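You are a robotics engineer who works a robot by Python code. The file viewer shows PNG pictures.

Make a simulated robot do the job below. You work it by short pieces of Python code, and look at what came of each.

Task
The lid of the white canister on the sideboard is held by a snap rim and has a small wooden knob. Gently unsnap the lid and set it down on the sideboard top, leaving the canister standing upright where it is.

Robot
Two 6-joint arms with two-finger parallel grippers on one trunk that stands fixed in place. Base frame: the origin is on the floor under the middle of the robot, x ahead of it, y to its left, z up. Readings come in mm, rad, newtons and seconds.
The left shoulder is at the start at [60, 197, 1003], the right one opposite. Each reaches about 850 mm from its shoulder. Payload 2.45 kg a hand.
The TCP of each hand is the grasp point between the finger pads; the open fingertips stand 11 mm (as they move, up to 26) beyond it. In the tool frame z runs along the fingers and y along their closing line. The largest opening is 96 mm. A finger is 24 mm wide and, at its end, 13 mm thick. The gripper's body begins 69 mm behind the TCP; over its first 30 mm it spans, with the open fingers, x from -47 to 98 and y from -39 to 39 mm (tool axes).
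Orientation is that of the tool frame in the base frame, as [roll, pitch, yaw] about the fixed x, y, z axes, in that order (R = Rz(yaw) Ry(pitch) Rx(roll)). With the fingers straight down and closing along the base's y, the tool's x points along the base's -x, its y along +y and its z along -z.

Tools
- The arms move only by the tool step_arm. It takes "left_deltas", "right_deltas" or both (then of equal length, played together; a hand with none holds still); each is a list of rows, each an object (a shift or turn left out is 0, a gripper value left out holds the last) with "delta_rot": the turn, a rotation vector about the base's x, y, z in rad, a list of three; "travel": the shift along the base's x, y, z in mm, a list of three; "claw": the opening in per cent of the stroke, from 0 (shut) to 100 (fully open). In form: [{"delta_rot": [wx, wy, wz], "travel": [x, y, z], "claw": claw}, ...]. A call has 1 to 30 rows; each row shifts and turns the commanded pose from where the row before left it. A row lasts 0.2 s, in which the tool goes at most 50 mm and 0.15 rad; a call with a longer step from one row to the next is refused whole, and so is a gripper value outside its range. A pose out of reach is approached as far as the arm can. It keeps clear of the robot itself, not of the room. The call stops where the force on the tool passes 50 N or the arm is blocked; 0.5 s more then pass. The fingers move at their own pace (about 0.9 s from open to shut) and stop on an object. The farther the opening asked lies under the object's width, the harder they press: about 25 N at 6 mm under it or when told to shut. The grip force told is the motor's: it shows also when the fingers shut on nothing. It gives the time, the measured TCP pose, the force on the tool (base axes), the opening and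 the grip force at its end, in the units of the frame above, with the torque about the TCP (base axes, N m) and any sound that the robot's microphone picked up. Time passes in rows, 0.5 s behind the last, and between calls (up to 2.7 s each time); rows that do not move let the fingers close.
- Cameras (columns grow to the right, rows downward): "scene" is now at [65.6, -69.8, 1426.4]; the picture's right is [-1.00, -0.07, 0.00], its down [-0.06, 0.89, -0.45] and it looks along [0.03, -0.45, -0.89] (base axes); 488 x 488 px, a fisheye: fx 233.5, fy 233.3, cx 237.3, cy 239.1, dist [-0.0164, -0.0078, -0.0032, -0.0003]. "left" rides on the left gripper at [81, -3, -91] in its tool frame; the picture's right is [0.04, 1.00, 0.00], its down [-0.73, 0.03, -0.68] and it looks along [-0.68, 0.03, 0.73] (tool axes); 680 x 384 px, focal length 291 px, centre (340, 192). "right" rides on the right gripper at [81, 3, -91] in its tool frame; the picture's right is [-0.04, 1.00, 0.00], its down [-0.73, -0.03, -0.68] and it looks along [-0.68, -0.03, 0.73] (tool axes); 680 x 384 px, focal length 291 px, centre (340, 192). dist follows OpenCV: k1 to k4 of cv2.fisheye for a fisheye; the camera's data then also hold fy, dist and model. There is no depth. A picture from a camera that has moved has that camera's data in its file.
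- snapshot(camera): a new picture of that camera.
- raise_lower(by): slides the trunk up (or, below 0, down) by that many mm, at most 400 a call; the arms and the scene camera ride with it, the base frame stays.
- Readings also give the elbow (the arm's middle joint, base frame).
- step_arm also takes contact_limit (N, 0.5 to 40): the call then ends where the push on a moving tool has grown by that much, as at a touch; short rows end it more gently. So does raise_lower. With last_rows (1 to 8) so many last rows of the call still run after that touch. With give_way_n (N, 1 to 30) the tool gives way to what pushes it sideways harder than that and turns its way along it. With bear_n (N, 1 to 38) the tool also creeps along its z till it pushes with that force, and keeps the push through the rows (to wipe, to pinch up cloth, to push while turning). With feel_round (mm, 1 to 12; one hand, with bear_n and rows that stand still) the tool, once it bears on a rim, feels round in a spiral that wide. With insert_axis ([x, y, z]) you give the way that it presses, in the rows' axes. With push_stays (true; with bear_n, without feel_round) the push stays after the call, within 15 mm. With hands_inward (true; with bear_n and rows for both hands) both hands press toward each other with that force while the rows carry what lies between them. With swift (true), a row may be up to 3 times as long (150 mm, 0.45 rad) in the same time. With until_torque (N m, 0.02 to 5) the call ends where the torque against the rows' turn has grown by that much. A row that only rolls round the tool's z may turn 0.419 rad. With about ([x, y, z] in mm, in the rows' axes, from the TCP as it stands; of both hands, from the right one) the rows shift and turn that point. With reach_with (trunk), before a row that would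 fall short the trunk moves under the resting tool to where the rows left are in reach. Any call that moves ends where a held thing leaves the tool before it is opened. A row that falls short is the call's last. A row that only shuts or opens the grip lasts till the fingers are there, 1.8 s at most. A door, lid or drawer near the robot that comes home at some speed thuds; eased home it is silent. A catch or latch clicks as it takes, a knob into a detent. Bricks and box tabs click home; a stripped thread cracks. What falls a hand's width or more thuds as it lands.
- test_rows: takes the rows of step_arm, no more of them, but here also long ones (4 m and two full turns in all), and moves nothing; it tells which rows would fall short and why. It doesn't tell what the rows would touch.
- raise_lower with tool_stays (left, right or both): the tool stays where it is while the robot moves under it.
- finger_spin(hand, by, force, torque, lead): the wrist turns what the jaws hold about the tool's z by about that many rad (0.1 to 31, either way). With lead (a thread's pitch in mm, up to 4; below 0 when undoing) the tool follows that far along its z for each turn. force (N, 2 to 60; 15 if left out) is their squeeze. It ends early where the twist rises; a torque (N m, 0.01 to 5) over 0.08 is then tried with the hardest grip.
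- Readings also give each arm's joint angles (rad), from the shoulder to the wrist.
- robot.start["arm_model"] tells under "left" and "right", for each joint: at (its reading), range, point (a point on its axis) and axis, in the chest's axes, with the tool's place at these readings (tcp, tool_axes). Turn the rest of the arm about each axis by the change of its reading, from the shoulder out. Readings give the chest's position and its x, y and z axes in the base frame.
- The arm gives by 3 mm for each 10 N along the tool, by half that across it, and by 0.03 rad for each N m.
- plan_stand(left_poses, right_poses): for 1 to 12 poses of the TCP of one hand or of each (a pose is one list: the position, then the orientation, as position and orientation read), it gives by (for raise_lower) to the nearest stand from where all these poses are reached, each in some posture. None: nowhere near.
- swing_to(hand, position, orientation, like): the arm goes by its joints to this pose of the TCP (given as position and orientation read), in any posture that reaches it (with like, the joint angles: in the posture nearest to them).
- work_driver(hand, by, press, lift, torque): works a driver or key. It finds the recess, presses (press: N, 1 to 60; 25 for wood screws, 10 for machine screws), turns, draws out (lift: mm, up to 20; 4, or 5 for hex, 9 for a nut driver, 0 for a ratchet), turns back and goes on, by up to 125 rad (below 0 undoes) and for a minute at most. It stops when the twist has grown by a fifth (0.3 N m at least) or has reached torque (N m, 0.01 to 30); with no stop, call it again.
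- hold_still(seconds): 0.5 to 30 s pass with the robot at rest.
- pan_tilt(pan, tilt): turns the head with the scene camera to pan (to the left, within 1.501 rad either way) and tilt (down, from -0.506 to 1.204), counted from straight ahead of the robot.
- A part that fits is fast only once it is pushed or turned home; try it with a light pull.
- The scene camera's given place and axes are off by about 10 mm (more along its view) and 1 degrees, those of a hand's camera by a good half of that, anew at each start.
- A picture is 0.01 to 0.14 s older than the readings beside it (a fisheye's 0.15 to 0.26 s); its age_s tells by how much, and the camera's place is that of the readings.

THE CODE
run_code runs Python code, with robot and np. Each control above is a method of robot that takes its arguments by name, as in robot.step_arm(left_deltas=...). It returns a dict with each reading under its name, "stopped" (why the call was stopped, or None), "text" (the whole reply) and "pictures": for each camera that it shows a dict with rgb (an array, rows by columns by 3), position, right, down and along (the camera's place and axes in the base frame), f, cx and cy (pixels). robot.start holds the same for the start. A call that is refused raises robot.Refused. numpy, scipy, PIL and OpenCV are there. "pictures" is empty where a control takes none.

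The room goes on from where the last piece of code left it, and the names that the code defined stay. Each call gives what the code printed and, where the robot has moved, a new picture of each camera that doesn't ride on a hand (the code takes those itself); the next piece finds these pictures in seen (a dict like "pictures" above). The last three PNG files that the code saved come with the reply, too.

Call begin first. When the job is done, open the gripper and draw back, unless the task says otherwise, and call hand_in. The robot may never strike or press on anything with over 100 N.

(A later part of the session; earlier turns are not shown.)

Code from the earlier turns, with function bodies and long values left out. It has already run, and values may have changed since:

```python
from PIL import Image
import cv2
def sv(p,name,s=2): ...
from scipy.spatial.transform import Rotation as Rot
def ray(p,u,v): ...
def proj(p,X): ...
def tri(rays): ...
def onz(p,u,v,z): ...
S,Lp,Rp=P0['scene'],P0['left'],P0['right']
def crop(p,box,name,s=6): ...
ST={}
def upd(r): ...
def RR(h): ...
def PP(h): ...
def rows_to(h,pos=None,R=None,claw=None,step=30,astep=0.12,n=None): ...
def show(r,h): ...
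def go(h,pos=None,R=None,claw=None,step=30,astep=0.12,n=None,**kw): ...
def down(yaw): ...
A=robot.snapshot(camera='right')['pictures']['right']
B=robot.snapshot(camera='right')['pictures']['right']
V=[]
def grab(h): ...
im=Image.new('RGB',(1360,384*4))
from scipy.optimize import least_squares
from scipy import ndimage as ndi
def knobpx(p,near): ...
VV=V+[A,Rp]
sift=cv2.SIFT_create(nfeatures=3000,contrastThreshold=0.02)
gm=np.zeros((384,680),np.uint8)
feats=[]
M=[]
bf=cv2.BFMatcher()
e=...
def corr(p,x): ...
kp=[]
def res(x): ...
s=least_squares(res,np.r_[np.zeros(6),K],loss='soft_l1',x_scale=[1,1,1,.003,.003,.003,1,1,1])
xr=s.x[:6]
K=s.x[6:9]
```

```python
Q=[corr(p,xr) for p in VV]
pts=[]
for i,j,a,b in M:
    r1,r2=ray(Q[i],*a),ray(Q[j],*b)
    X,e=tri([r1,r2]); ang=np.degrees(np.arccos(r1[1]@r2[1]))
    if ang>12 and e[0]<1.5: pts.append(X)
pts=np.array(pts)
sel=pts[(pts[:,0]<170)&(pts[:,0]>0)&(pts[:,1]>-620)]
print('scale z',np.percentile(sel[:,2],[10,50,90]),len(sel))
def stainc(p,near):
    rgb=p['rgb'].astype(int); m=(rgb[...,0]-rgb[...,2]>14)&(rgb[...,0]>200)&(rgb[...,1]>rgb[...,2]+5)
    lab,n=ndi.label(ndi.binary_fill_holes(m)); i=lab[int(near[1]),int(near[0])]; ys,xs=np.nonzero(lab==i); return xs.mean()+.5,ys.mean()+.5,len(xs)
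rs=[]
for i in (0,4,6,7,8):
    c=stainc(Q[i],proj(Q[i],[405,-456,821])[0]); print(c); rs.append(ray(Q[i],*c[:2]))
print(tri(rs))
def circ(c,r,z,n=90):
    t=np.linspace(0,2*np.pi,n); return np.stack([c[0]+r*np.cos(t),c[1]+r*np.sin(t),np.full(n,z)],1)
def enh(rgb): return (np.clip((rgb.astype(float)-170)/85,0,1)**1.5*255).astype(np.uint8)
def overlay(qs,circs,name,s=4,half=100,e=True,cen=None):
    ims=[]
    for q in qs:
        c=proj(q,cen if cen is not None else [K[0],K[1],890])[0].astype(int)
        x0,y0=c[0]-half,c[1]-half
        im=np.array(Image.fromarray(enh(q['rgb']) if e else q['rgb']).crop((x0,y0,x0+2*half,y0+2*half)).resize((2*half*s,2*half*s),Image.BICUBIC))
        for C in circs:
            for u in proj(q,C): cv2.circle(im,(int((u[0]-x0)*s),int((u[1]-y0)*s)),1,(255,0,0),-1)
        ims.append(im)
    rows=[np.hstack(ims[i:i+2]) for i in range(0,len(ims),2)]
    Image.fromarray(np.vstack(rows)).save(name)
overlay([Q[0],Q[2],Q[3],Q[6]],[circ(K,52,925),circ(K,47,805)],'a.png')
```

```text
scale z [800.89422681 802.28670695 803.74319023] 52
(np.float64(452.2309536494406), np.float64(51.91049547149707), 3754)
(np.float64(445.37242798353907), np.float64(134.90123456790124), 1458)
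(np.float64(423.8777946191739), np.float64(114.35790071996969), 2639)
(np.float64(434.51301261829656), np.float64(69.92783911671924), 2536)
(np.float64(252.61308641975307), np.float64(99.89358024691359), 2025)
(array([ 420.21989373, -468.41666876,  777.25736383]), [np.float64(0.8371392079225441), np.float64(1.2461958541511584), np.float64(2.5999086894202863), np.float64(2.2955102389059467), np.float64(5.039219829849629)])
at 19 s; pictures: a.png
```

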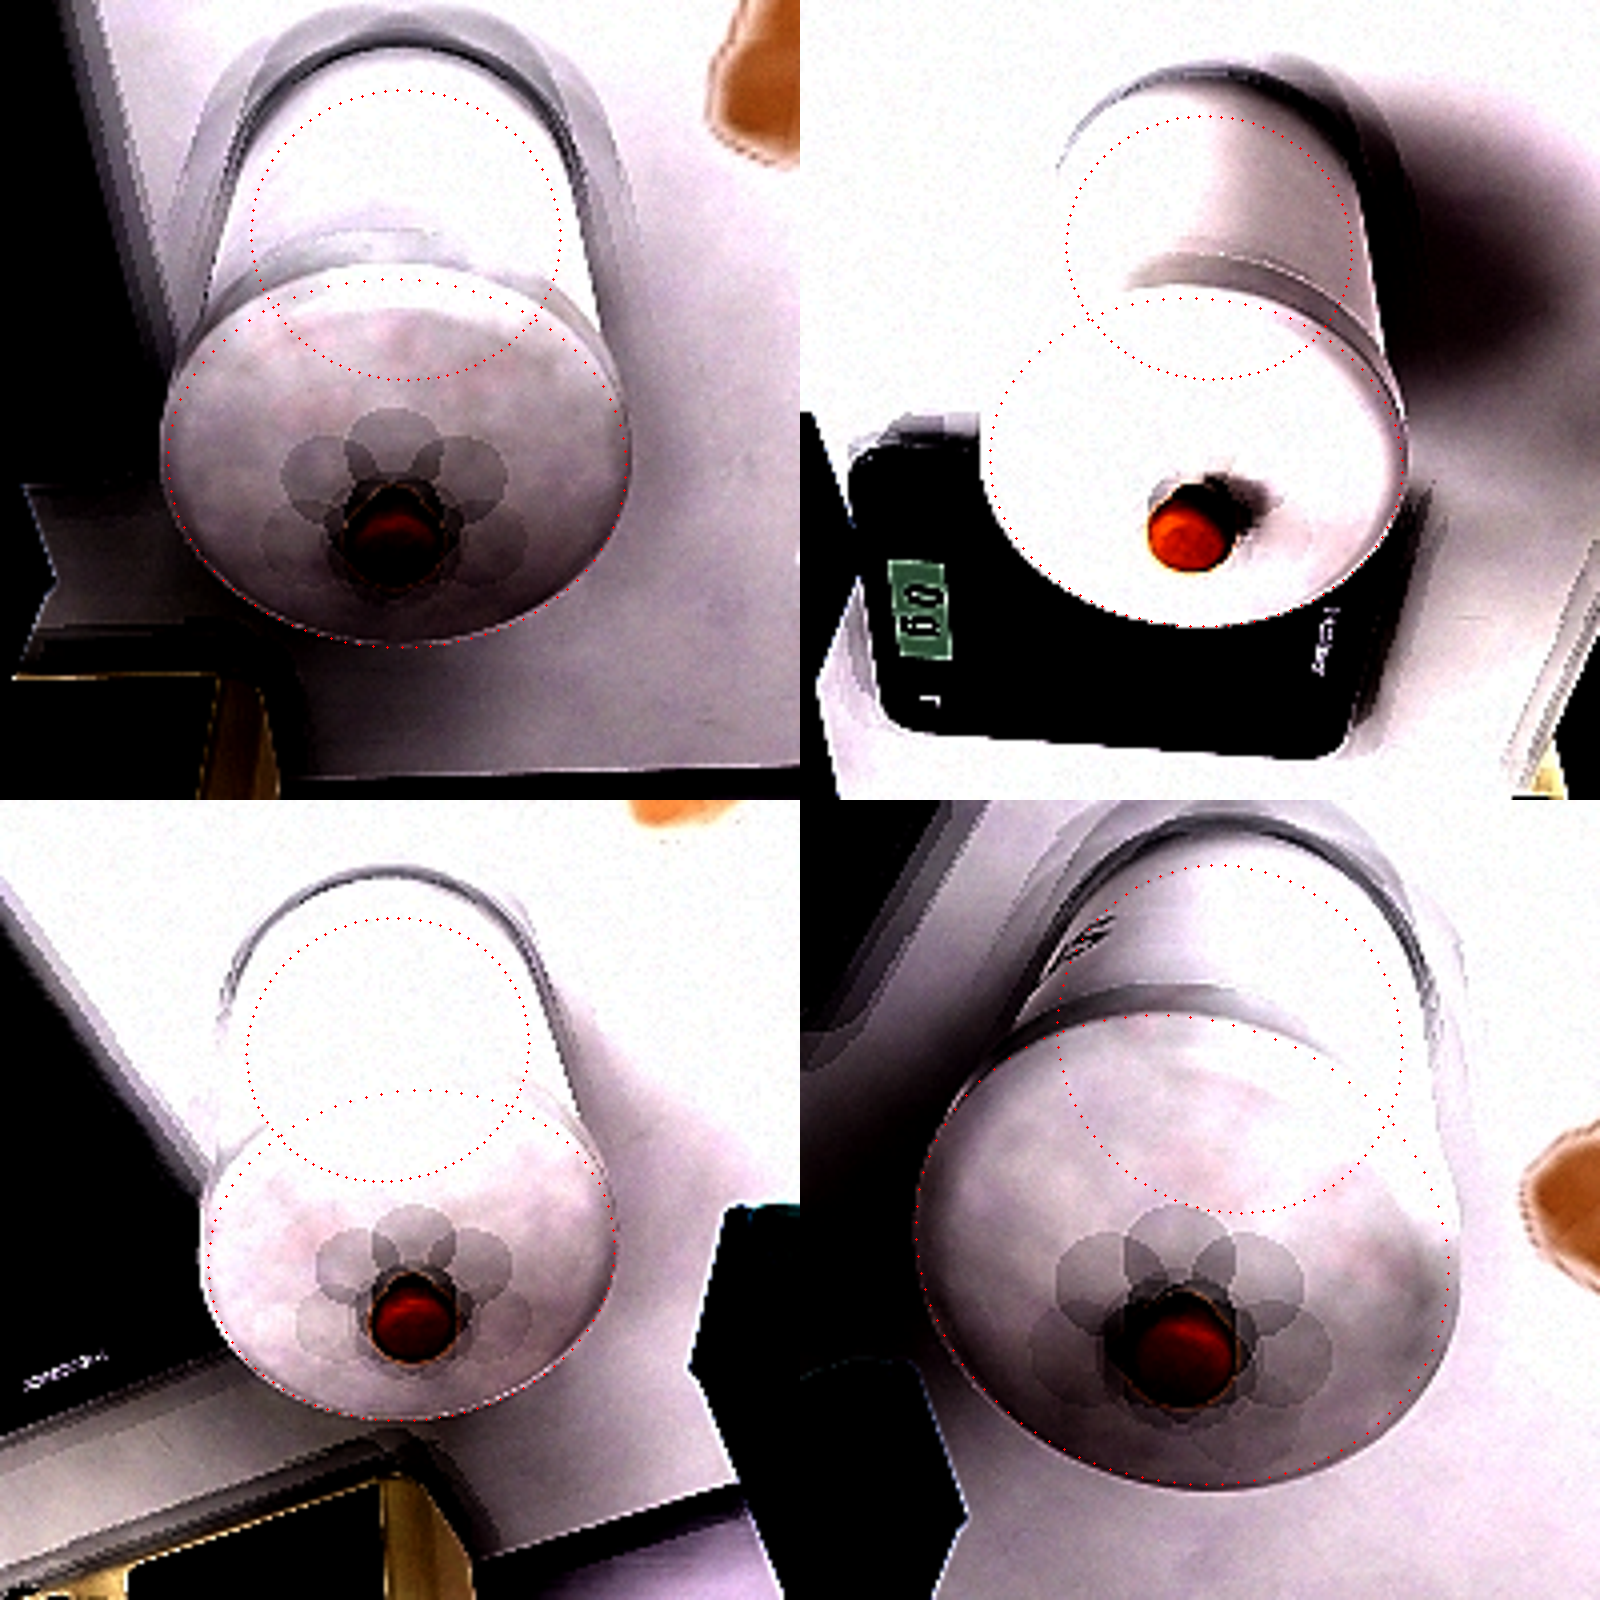

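```python
def pitched(yaw,p): # fingers lean by p toward the camera's looking direction
    return Rot.from_euler('z',yaw)*Rot.from_euler('y',-p)*down(0)
Rs=pitched(-0.25,0.78); print(Rs.as_matrix().round(2))
go('right',[170,-490,1040],down(-0.25))
rows=rows_to('right',[170,-490,1010],Rs)
print(robot.test_rows(right_deltas=rows+[{'travel':[0,0,-30]}]*3)['text'])
```

```text
[[-0.69  0.25  0.68]
 [ 0.18  0.97 -0.17]
 [-0.7   0.   -0.71]]
stopped None | pos [173.2, -492.3, 1041.1] ori [3.137, 0.007, 2.891] F [0.6, 0.3, 0.2] T [0.04, -0.01, -0.03] w 96.0 gf 0.0 elbow [27.5, -254.3, 1335.4] q [1.035, -0.312, 0.0, 1.948, -0.18, 1.204, -0.747]
every row is in reach
at 21 s; pictures: scene
```

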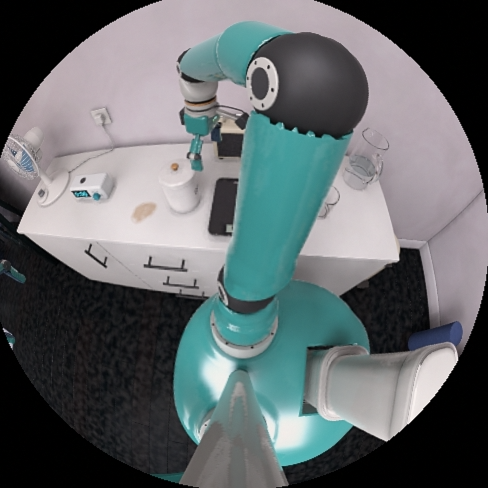

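```python
go('right',[170,-490,1010],Rs)
go('right',[170,-490,925],Rs); robot.hold_still(seconds=0.5)
C1=grab('right'); sv(C1,'a.png',2)
q=corr(C1,xr); c=proj(q,[K[0],K[1],880])[0].astype(int); print(c)
crop(C1,(c[0]-100,c[1]-110,c[0]+100,c[1]+140),'b.png',6)
```

```text
stopped None | pos [167.5, -488.3, 1009.8] ori [-3.14, 0.777, 2.888] F [0.1, -0.2, 0.3] T [0.01, -0.03, 0.0] w 96.0 gf 0.0 elbow [81.1, -225.6, 1339.4] q [1.805, -0.379, 0.0, 2.361, 1.023, 1.086, -2.169]
stopped None | pos [170.5, -489.8, 925.4] ori [3.14, 0.776, 2.897] F [0.0, 0.0, 0.4] T [-0.01, 0.01, 0.01] w 96.0 gf 0.0 elbow [63.6, -296.6, 1323.4] q [1.761, -0.145, 0.0, 2.484, 1.241, 0.908, -2.538]
[342 150]
at 24 s; pictures: scene, a.png, b.png
```

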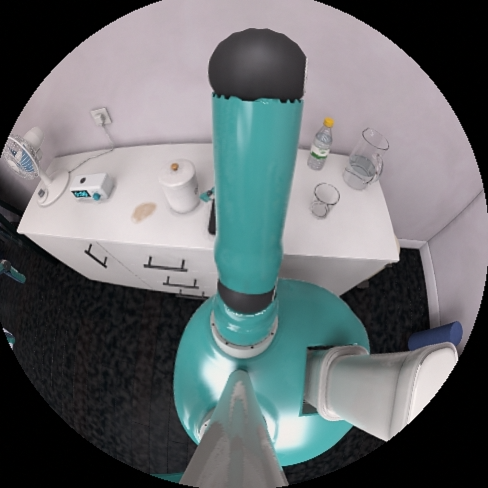

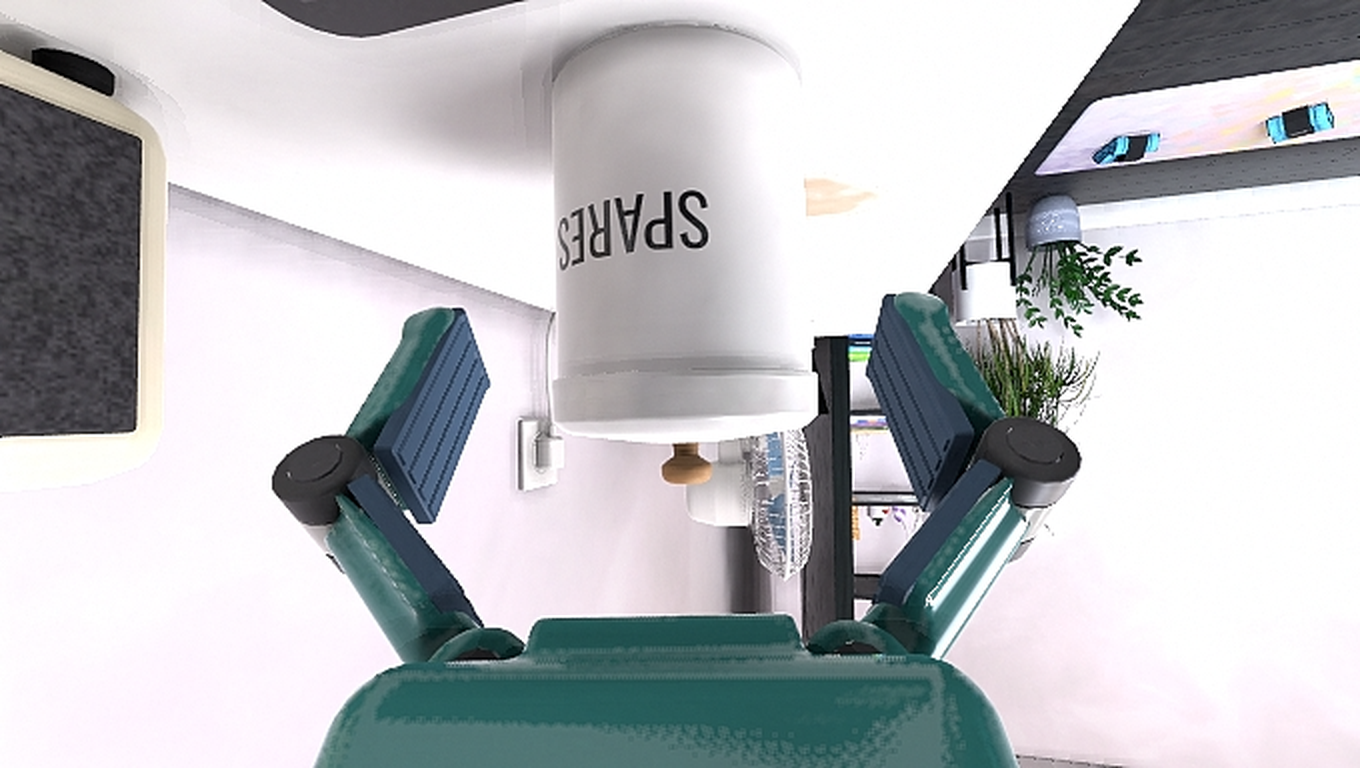

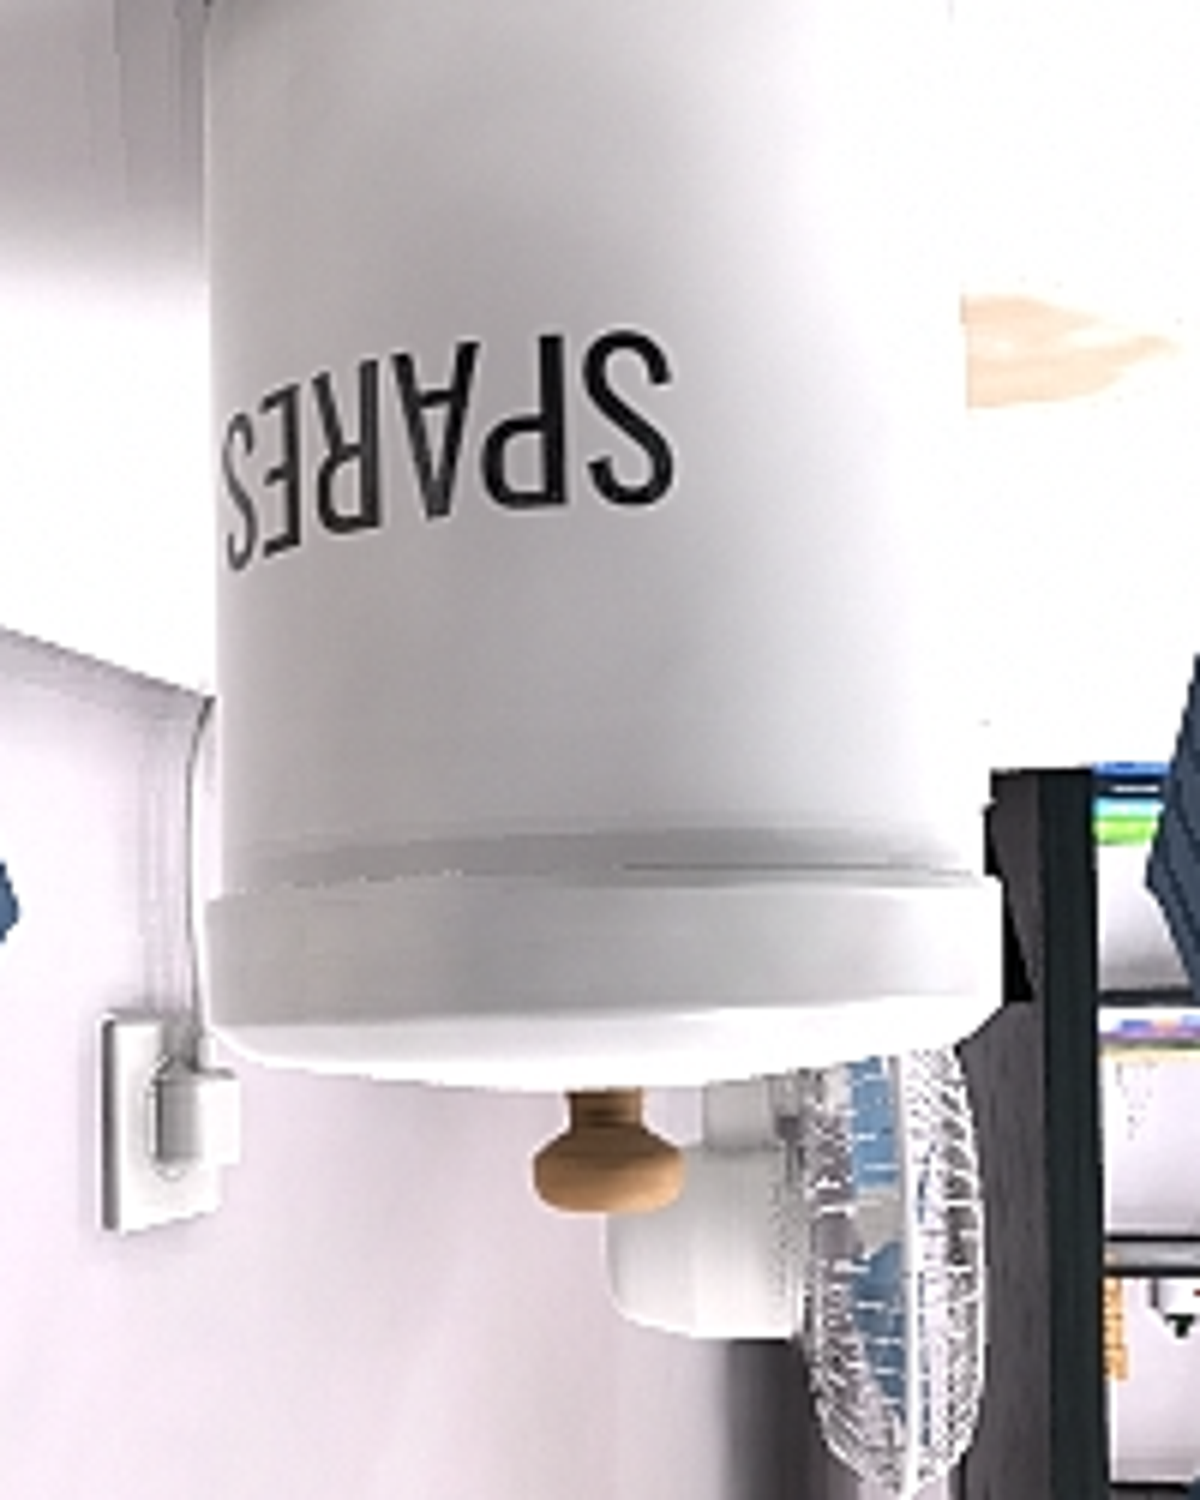

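```python
q=corr(C1,xr)
def cp(u,v): return (242+u/6,40+v/6)
VV2=VV+[C1]; kp2=kp+[cp(608,1170)]
def res(x):
    Q=[corr(p,x) for p in VV2]; out=[]
    for i,j,a,b in M:
        (o1,d1),(o2,d2)=ray(Q[i],*a),ray(Q[j],*b)
        n=np.cross(d1,d2); n/=np.linalg.norm(n); out.append((o2-o1)@n*291/400)
    for n_,(q,k) in enumerate(zip(Q,kp2)): out+=list((6 if n_==9 else 2)*(proj(q,x[6:9])[0]-k))
    out+=list(x[:3]/8)+list(x[3:6]/0.012)
    return np.array(out)
s2=least_squares(res,np.r_[xr,K],loss='soft_l1',x_scale=[1,1,1,.003,.003,.003,1,1,1])
np.set_printoptions(suppress=True,precision=3,linewidth=150)
print(s2.x,s2.fun[len(M):].round(1))
xr=s2.x[:6];K=s2.x[6:9];q=corr(C1,xr)
def rz(q,u,v,c):
    o,d=ray(q,u,v); t=((c[:2]-o[:2])@d[:2])/(d[:2]@d[:2]); X=o+t*d
    return round(float(np.cross(np.r_[d[:2],0]/np.linalg.norm(d[:2]),np.r_[X[:2]-c[:2],0])[2]),1),round(X[2],1)
for n,uv in dict(knobtop=(608,1214),knobL=(533,1168),knobR=(685,1165),stemL=(568,1105),stemR=(644,1105),neck=(608,1125),dome=(608,1090),skL0=(205,900),skR0=(1001,878),skL1=(209,1025),skR1=(1003,1003),bodyL=(222,860),bodyR=(985,820),bodyL2=(210,300),bodyR2=(965,350)).items():
    print(n,rz(q,*cp(*uv),K))
o,d=ray(q,680/2,25/2); D=np.linalg.norm(K[:2]-o[:2])-50; print('base',o+d*D/np.linalg.norm(d[:2]))
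```

```text
[   2.872    8.817  -13.607    0.014   -0.005    0.005  279.499 -518.89   962.084] [ 0.5  2.4 -0.6 -1.5  2.  -2.9  2.   1.3 -3.6 -1.9  2.1  0.4 -5.8 -4.5 -0.6  1.  -3.1  1.3  1.1 -0.2  0.4  1.1 -1.7  1.2 -0.5  0.4]
knobtop (-0.4, np.float64(968.2))
knobL (-10.6, np.float64(961.4))
knobR (10.7, np.float64(961.7))
stemL (-5.4, np.float64(952.8))
stemR (5.2, np.float64(953.2))
neck (0.1, np.float64(955.8))
dome (0.2, np.float64(950.9))
skL0 (-54.6, np.float64(923.1))
skR0 (55.4, np.float64(923.9))
skL1 (-54.4, np.float64(940.0))
skR1 (54.9, np.float64(940.7))
bodyL (-52.2, np.float64(917.7))
bodyR (53.7, np.float64(915.9))
bodyL2 (-52.3, np.float64(839.7))
bodyR2 (54.1, np.float64(851.0))
base [ 232.057 -502.742  802.228]
at 24 s; pictures: none, as the robot has not moved
```

```python
go('right',[170,-490,1030],Rs)
go('right',[230,-505,1060],down(-0.25))
def level(a,pitch=0): # fingers point along heading a, camera on top
    z=np.array([np.cos(a)*np.cos(pitch),np.sin(a)*np.cos(pitch),-np.sin(pitch)]); y=np.cross(z,[0,0,1.]); y/=np.linalg.norm(y); x=np.cross(y,z)
    return Rot.from_matrix(np.stack([x,y,z],1))
for a in (-1.3,-1.57,-1.8):
    RL=level(a); d=RL.as_matrix()[:,2]
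    p1=np.array([K[0],K[1],880])-d*150; p2=np.array([K[0],K[1],880])-d*25
    print(a,robot.plan_stand(left_poses=[list(p1)+list(RL.as_euler('xyz')),list(p2)+list(RL.as_euler('xyz'))])['text'])
    rows=rows_to('left',p1+[0,0,60],RL,n=20)+[{'travel':[0,0,-30]}]*2+[{'travel':list(d*25)}]*5
    print(robot.test_rows(left_deltas=rows)['text'])
```

```text
stopped None | pos [170.3, -490.1, 1031.2] ori [-3.131, 0.776, 2.893] F [-0.5, 0.9, 0.3] T [-0.01, 0.0, -0.01] w 96.0 gf 0.1 elbow [82.3, -211.7, 1339.3] q [1.796, -0.417, 0.0, 2.316, 0.99, 1.122, -2.091]
stopped None | pos [230.2, -505.0, 1060.4] ori [3.14, 0.0, 2.888] F [-0.2, -0.2, -0.4] T [0.02, -0.01, 0.05] w 96.0 gf 0.0 elbow [41.1, -292.5, 1324.4] q [0.859, -0.188, 0.0, 1.77, -0.232, 1.299, -0.572]
-1.3 by: None
left hand would fall short: row 14, 15, 16, 17, 18, 19, 20, 21, 22, 23, 24, 25, 26, 27 (row 14: the arm would meet the robot's body; short by 14.0 mm and 0.07 rad; no clear posture reaches the last pose from here; with reach_with the robot looks for a place from which the rows are in reach)
-1.57 by: None
left hand would fall short: row 15, 16, 17, 18, 19, 20, 21, 22, 23, 24, 25, 26, 27 (row 15: the arm would meet the robot's body; short by 16.0 mm and 0.087 rad; no clear posture reaches the last pose from here; with reach_with the robot looks for a place from which the rows are in reach)
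-1.8 by: None
left hand would fall short: row 15, 16, 17, 18, 19, 20, 21, 22, 23, 24, 25, 26, 27 (row 15: the arm would meet the robot's body; short by 20.0 mm and 0.087 rad; no clear posture reaches the last pose from here; with reach_with the robot looks for a place from which the rows are in reach)
at 27 s; pictures: scene
```

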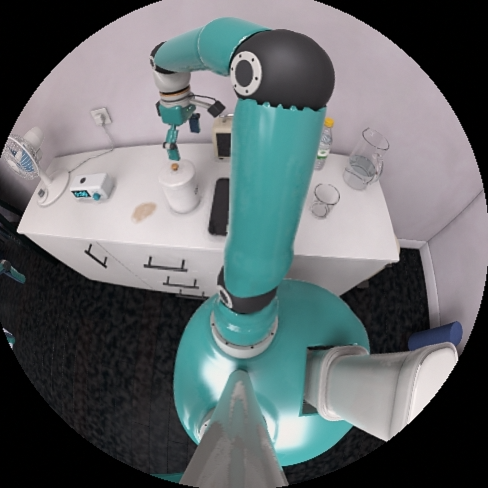

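```python
import warnings; warnings.filterwarnings('ignore')
for pitch in (0.02,0.3,0.6):
  for a in (-1.3,-1.6,-1.9,-2.2,-2.5,-2.8):
    RL=level(a,pitch); d=RL.as_matrix()[:,2]; dh=np.array([np.cos(a),np.sin(a),0])
    p2=np.array([K[0],K[1],885])-dh*30
    r=robot.plan_stand(left_poses=[list(p2)+list(RL.as_euler('xyz'))])
    print(pitch,a,r['text'].replace('\n',' ')[:150])
```

```text
0.02 -1.3 by: None
0.02 -1.6 by: None
0.02 -1.9 by: None
0.02 -2.2 by: None
0.02 -2.5 by: None
0.02 -2.8 by: None
0.3 -1.3 by: None
0.3 -1.6 by: None
0.3 -1.9 by: None
0.3 -2.2 by: None
0.3 -2.5 by: None
0.3 -2.8 by: None
0.6 -1.3 by: None
0.6 -1.6 by: None
0.6 -1.9 by: None
0.6 -2.2 by: None
0.6 -2.5 by: None
0.6 -2.8 by: None
at 27 s; pictures: scene
```

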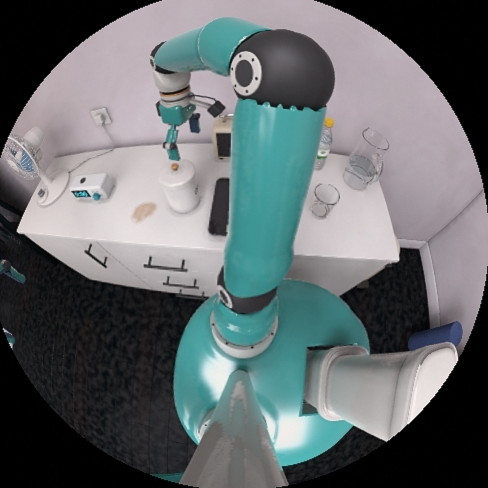

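```python
AM=robot.start['arm_model']
def fk(h,qj,chest=None):
    m=AM[h]; T=np.eye(4); pts=[]
    for i in range(7):
        pts.append(T[:3,:3]@np.array(m['point'][i])+T[:3,3])
        ax=np.array(m['axis'][i],float)
        if np.linalg.norm(ax)<.5: continue
        R=Rot.from_rotvec(ax/np.linalg.norm(ax)*(qj[i]-m['at'][i])).as_matrix(); p=np.array(m['point'][i])
        J=np.eye(4);J[:3,:3]=R;J[:3,3]=p-R@p;T=T@J
    c=np.array(ST['chest position']) if chest is None else chest
    return T[:3,:3]@np.array(m['tcp'])+T[:3,3]+c, T[:3,:3]@np.array(m['tool_axes']).T, np.array(pts)+c
print(fk('right',ST['right_joint angles'])[:2],PP('right'),RR('right').as_matrix())
def ik(h,pos,R,chest=None,n=12):
    rg=np.array(AM[h]['range']); idx=[0,1,3,4,5,6]; sols=[]; rng=np.random.default_rng(0)
    for _ in range(n):
        def f(x):
            qj=np.zeros(7);qj[idx]=x;p,Rm,_=fk(h,qj,chest); return np.r_[(p-pos)/100,(Rot.from_matrix(Rm)*R.inv()).as_rotvec()]
        s=least_squares(f,rng.uniform(rg[idx,0],rg[idx,1]),bounds=(rg[idx,0],rg[idx,1]),max_nfev=60)
        if s.cost<1e-5 and not any(np.allclose(s.x,t[idx],atol=.02) for t in sols):
            qj=np.zeros(7);qj[idx]=s.x;sols.append(qj)
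    return sols
for a in(-1.3,-1.9):
  for qj in ik('left',np.array([K[0],K[1]+30,885]),level(a,0.02)): print(a,qj,fk('left',qj)[2][[3,5]].round())
for x in (280,350,420,500):
  print(x,[robot.plan_stand(left_poses=[[x,y,885]+list(level(-1.5,0.05).as_euler('xyz'))])['text'].replace('\n',' ')[:30] for y in (-300,-380,-440,-490)])
```

```text
(array([ 227.86 , -507.226, 1060.949]), array([[-0.968,  0.251,  0.001],
       [ 0.251,  0.968,  0.003],
       [-0.   ,  0.003, -1.   ]])) [ 230.2 -505.  1060.4] [[-0.968  0.251  0.   ]
 [ 0.251  0.968  0.002]
 [ 0.     0.002 -1.   ]]
-1.9 [-0.949  1.573  0.     1.076 -1.199 -0.986 -2.535] [[ 254.  -72. 1063.]
 [ 351. -279.  889.]]
-1.9 [-0.949  1.573  0.     1.076  1.943  0.986  0.607] [[ 254.  -72. 1063.]
 [ 351. -279.  889.]]
280 ['by: None', 'by: None', 'by: None', 'by: None']
350 ['by: None', 'by: None', 'by: None', 'by: None']
420 ['by: -200.0', 'by: None', 'by: None', 'by: None']
500 ['by: -100.0', 'by: None', 'by: None', 'by: None']
at 27 s; pictures: scene
```

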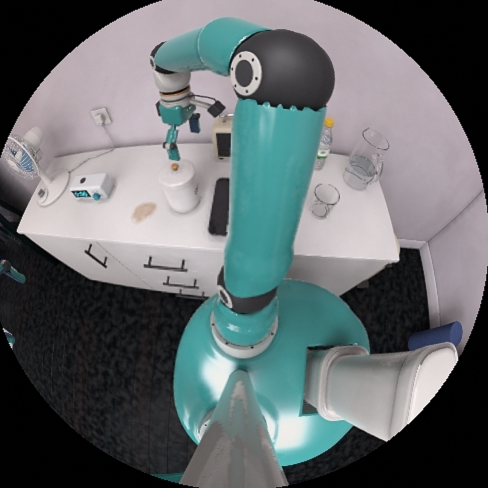

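```python
for pos in ([450,-200,1050],[450,-250,1000],[470,-280,960],[480,-250,920]):
  for p in (0,0.3,0.6):
    yaw=np.arctan2(K[1]-pos[1],K[0]-pos[0])
    rows=rows_to('left',pos,pitched(yaw,p))
    print(pos,p,robot.test_rows(left_deltas=rows)['text'][:170])
```

```text
[450, -200, 1050] 0 left hand would fall short: row 2, 3, 4, 5, 6, 7, 8, 9, 10, 11, 12, 13, 14, 15, 16, 17, 18 (row 2: the arm would meet the robot's body; short by 8.0 mm and 0.087 rad; no 
[450, -200, 1050] 0.3 left hand would fall short: row 7, 8, 9, 10, 11, 12, 13, 14, 15, 16, 17, 18 (row 7: the arm would meet the robot's body; short by 6.0 mm and 0.07 rad; no clear posture re
[450, -200, 1050] 0.6 every row is in reach
[450, -250, 1000] 0 left hand would fall short: row 2, 3, 4, 5, 6, 7, 8, 9, 10, 11, 12, 13, 14, 15, 16, 17, 18 (row 2: the arm would meet the robot's body; short by 14.0 mm and 0.122 rad; no
[450, -250, 1000] 0.3 left hand would fall short: row 3, 4, 5, 6, 7, 8, 9, 10, 11, 12, 13, 14, 15, 16, 17, 18 (row 3: the arm would meet the robot's body; short by 6.0 mm and 0.052 rad; no cle
[450, -250, 1000] 0.6 left hand would fall short: row 14, 15, 16, 17, 18, 19 (row 14: the arm would meet the robot's body; short by 5.0 mm and 0.035 rad; no clear posture reaches the last pose
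[470, -280, 960] 0 left hand would fall short: row 2, 3, 4, 5, 6, 7, 8, 9, 10, 11, 12, 13, 14, 15, 16, 17, 18, 19 (row 2: the arm would meet the robot's body; short by 16.0 mm and 0.122 rad
[470, -280, 960] 0.3 left hand would fall short: row 3, 4, 5, 6, 7, 8, 9, 10, 11, 12, 13, 14, 15, 16, 17, 18, 19 (row 3: the arm would meet the robot's body; short by 15.0 mm and 0.105 rad; n
[470, -280, 960] 0.6 left hand would fall short: row 11, 12, 13, 14, 15, 16, 17, 18, 19, 20 (row 11: the arm would meet the robot's body; short by 4.0 mm and 0.035 rad; no clear posture reach
[480, -250, 920] 0 left hand would fall short: row 2, 3, 4, 5, 6, 7, 8, 9, 10, 11, 12, 13, 14, 15, 16, 17, 18, 19 (row 2: the arm would meet the robot's body; short by 11.0 mm and 0.087 rad
[480, -250, 920] 0.3 left hand would fall short: row 6, 7, 8, 9, 10, 11, 12, 13, 14, 15, 16, 17, 18, 19 (row 6: the arm would meet the robot's body; short by 12.0 mm and 0.087 rad; no clear p
[480, -250, 920] 0.6 left hand would fall short: row 15, 16, 17, 18, 19 (row 15: the arm would meet the robot's body; short by 13.0 mm and 0.087 rad; no clear posture reaches the last pose fr
at 27 s; pictures: scene
```

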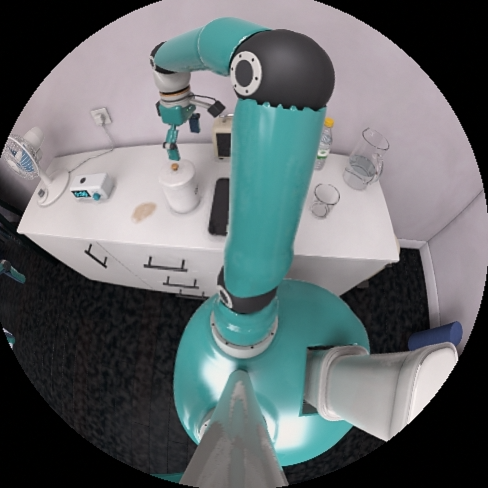

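```python
pos=[460,-195,1050]; yaw=np.arctan2(K[1]-pos[1],K[0]-pos[0])
t=robot.test_rows(left_deltas=rows_to('left',pos,pitched(yaw,0.65)))['text'];print(t)
if 'every row' in t: go('left',pos,pitched(yaw,0.65))
go('right',[K[0],K[1],1025],down(0),claw=40); robot.hold_still(seconds=0.6)
L1=grab('left'); sv(L1,'a.png',2)
R1=grab('right'); sv(R1,'b.png',2)
```

```text
every row is in reach
stopped None | pos [460.6, -194.0, 1049.1] ori [3.14, 0.652, 1.064] F [0.3, -0.9, 1.1] T [-0.01, 0.03, 0.05] w 95.9 gf 0.0 elbow [295.4, 98.1, 1221.1] q [-0.621, 0.934, 0.0, 0.951, 0.37, 1.384, -1.494]
stopped None | pos [282.3, -516.3, 1024.4] ori [3.136, -0.001, 3.139] F [0.1, 0.3, 0.7] T [0.0, 0.0, 0.01] w 38.3 gf 0.0 elbow [75.2, -327.1, 1314.3] q [0.775, -0.038, 0.0, 1.719, -0.262, 1.225, -0.71]
at 33 s; pictures: scene, a.png, b.png
```

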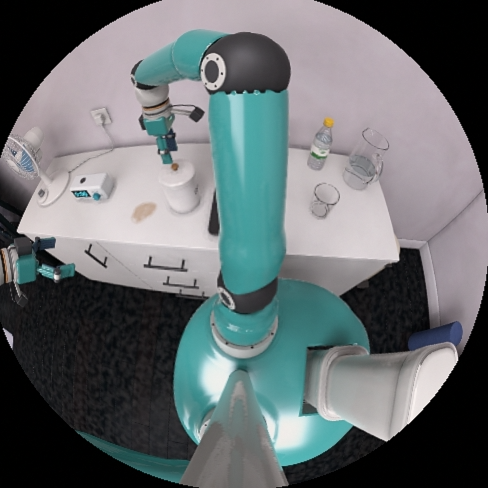

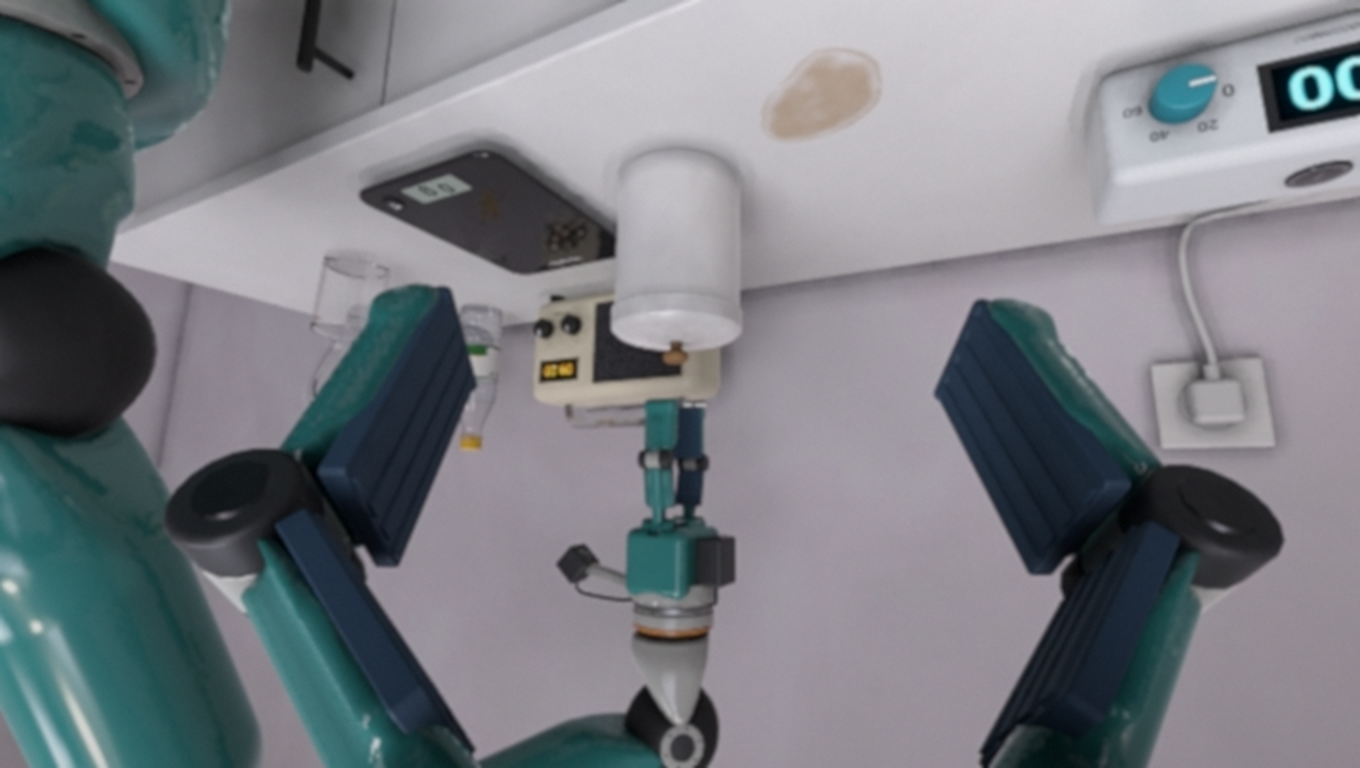

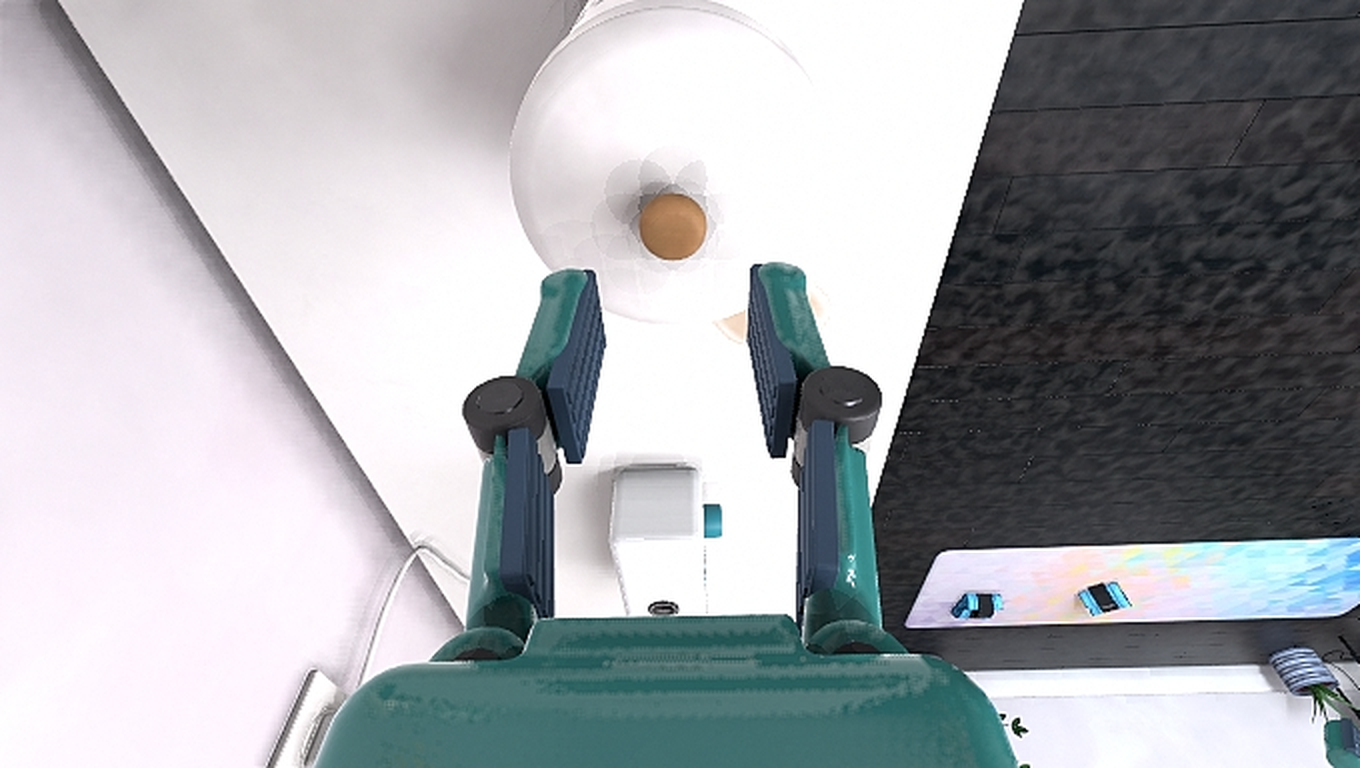

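```python
def chk(name='b.png'):
    p=grab('right'); q=corr(p,xr); xs,ys=knobpx(p,proj(q,K)[0]); u=(xs.mean()+.5,ys.mean()+.5)
    print('knob px',u,'pred',proj(q,K),'at z',onz(q,*u,K[2]),'tcp',p['tcp'],'w px',xs.max()-xs.min()+1)
    crop(p,(240,40,440,240),name,5); return p
chk()
go('right',[K[0],K[1],1000],down(0),step=15); robot.hold_still(seconds=0.5)
R2=chk()
L2=grab('left')
def lcrop(p,name): 
    im=Image.fromarray(p['rgb']).crop((270,55,410,235)).rotate(180); im.resize((im.width*7,im.height*7),Image.BICUBIC).save(name)
lcrop(L2,'a.png')
```

```text
knob px (np.float64(336.9201680672269), np.float64(113.63085234093637)) pred [[332.738 110.831]] at z [ 281.547 -516.407  962.084] tcp [ 282.3 -516.3 1024.4] w px 32
stopped None | pos [277.2, -520.3, 1000.1] ori [-3.137, -0.001, -3.14] F [0.3, 0.1, 0.5] T [0.0, -0.01, -0.01] w 38.3 gf 0.0 elbow [79.1, -329.8, 1312.8] q [0.806, -0.024, 0.0, 1.784, -0.267, 1.136, -0.728]
knob px (np.float64(343.0657418576598), np.float64(139.44089264173704)) pred [[338.657 131.908]] at z [ 284.523 -516.593  962.084] tcp [ 277.2 -520.3 1000.1] w px 32
at 34 s; pictures: scene, b.png, a.png
```

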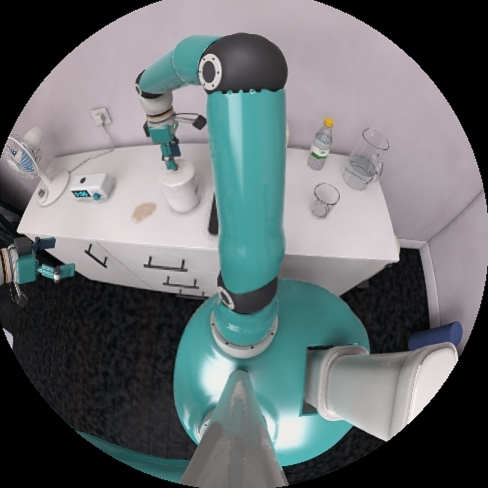

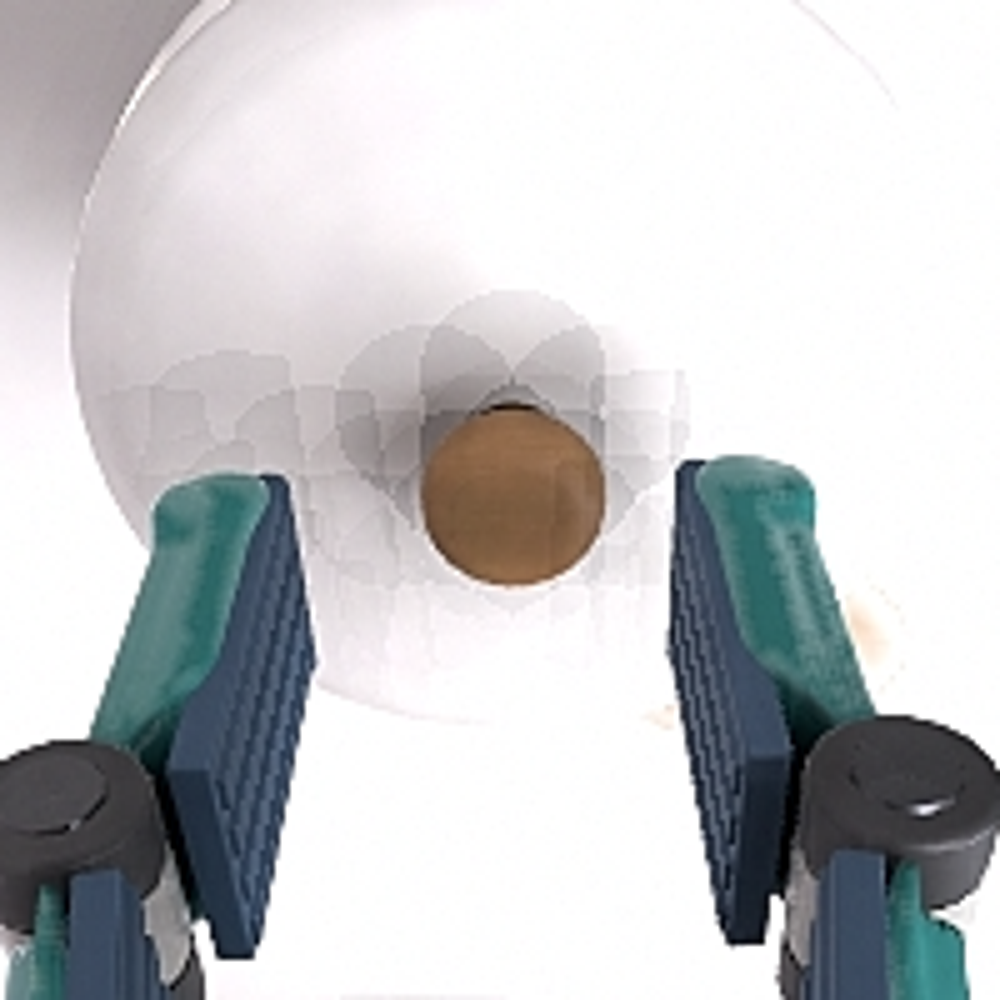

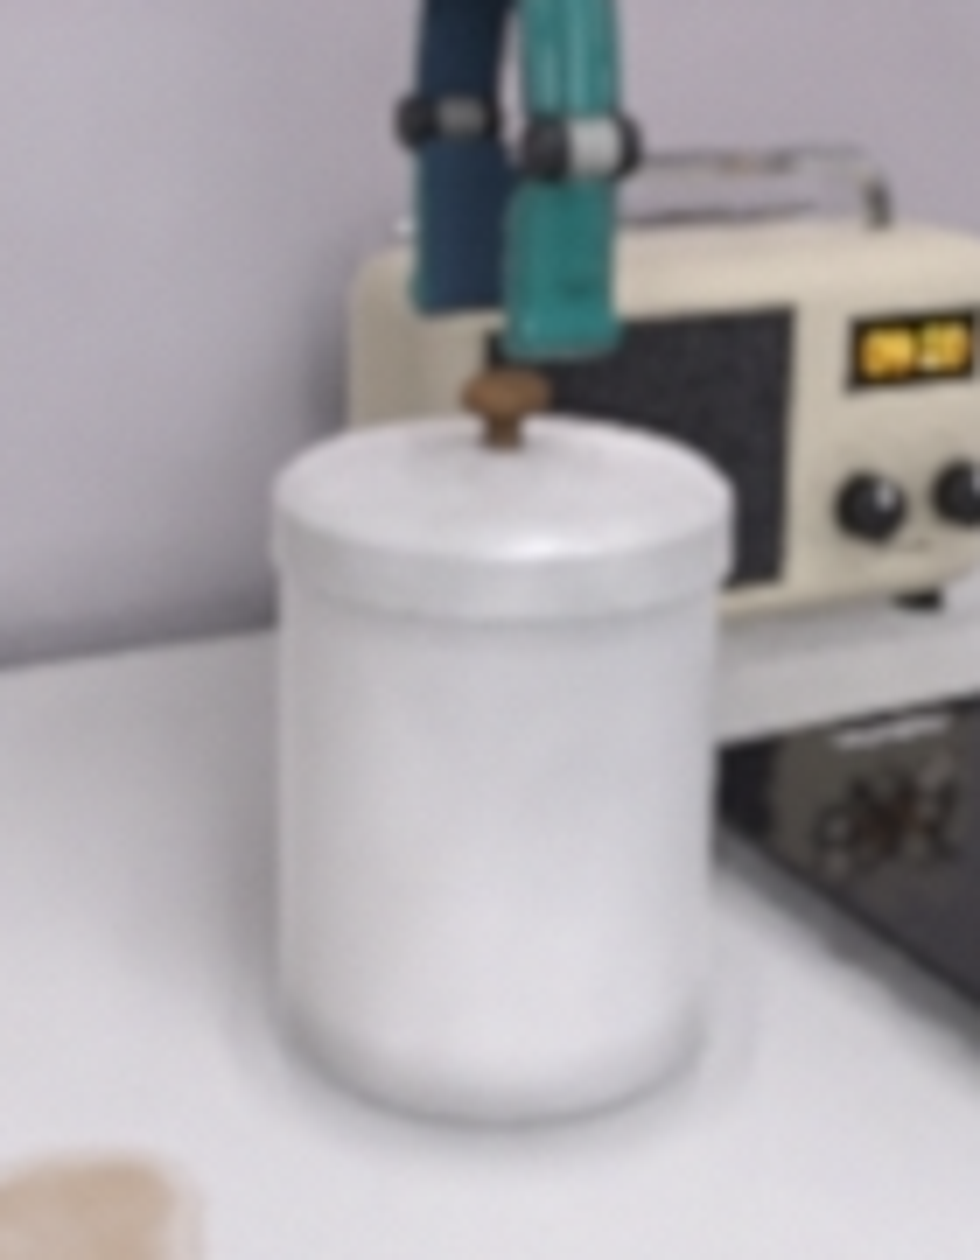

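```python
def mv(rows,h='right',**kw):
    r=upd(robot.step_arm(**{h+'_deltas':rows},**kw)); show(r,h); return r
mv([{'travel':[3.2,2.5,-5],'claw':33},{'travel':[0,0,-5]},{},{}])
r=mv([{'travel':[0,0,-1.5]}]*16,contact_limit=2.5)
print(r['text'])
R3=chk(); L3=grab('left'); lcrop(L3,'a.png')
```

```text
stopped None | pos [280.5, -515.9, 990.2] ori [-3.137, -0.001, -3.14] F [0.3, 0.1, -0.5] T [0.0, -0.02, 0.04] w 31.5 gf 0.0 elbow [84.4, -328.7, 1313.1] q [0.799, -0.012, 0.0, 1.81, -0.276, 1.101, -0.707]
stopped stopped in row 14 (right hand): the force on the tool changed by as much as was asked; the commanded pose now lies on the row's line, as far along as the tool got | pos [281.3, -516.3, 973.3] ori [-3.137, -0.001, -3.14] F [-0.5, 0.2, 3.9] T [0.06, -0.01, 0.0] w 31.5 gf 0.2 elbow [86.9, -336.5, 1307.4] q [0.812, 0.005, 0.0, 1.843, -0.279, 1.051, -0.707]
time: 38.5
left_position: [459.4, -191.8, 1049.5]
left_orientation: [-3.141, 0.652, 1.064]
left_force: [0.4, -1.2, 0.6]
left_ft_torque: [0.01, 0.05, 0.03]
left_width: 95.9
left_gripper_force: 0.1
left_joint angles: [-0.62, 0.932, 0.0, 0.955, 0.37, 1.386, -1.494]
left_elbow: [298.2, 98.2, 1220.1]
right_position: [281.3, -516.3, 973.3]
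right_orientation: [-3.137, -0.001, -3.14]
right_force: [-0.5, 0.2, 3.9]
right_ft_torque: [0.06, -0.01, 0.0]
right_width: 31.5
right_gripper_force: 0.2
right_joint angles: [0.812, 0.005, 0.0, 1.843, -0.279, 1.051, -0.707]
right_elbow: [86.9, -336.5, 1307.4]
right joints allow a turn about the tool's z of: [3.665, -2.269]
trunk travel left (down, up): [-478.0, 112.0]
chest position: [-0.3, -1.3, 1002.4]
chest axes: [[1.0, 0.0, -0.0003], [0.0, 1.0, 0.0], [0.0003, 0.0, 1.0]]
head pan, tilt: [-1.499, 1.101]
stopped in row 14 (right hand): the force on the tool changed by as much as was asked; the commanded pose now lies on the row's line, as far along as the tool got
knob px (np.float64(335.7125748502994), np.float64(154.49700598802394)) pred [[331.774 159.057]] at z [ 276.875 -516.827  962.084] tcp [ 281.3 -516.3  973.3] w px 25
at 39 s; pictures: scene, b.png, a.png
```

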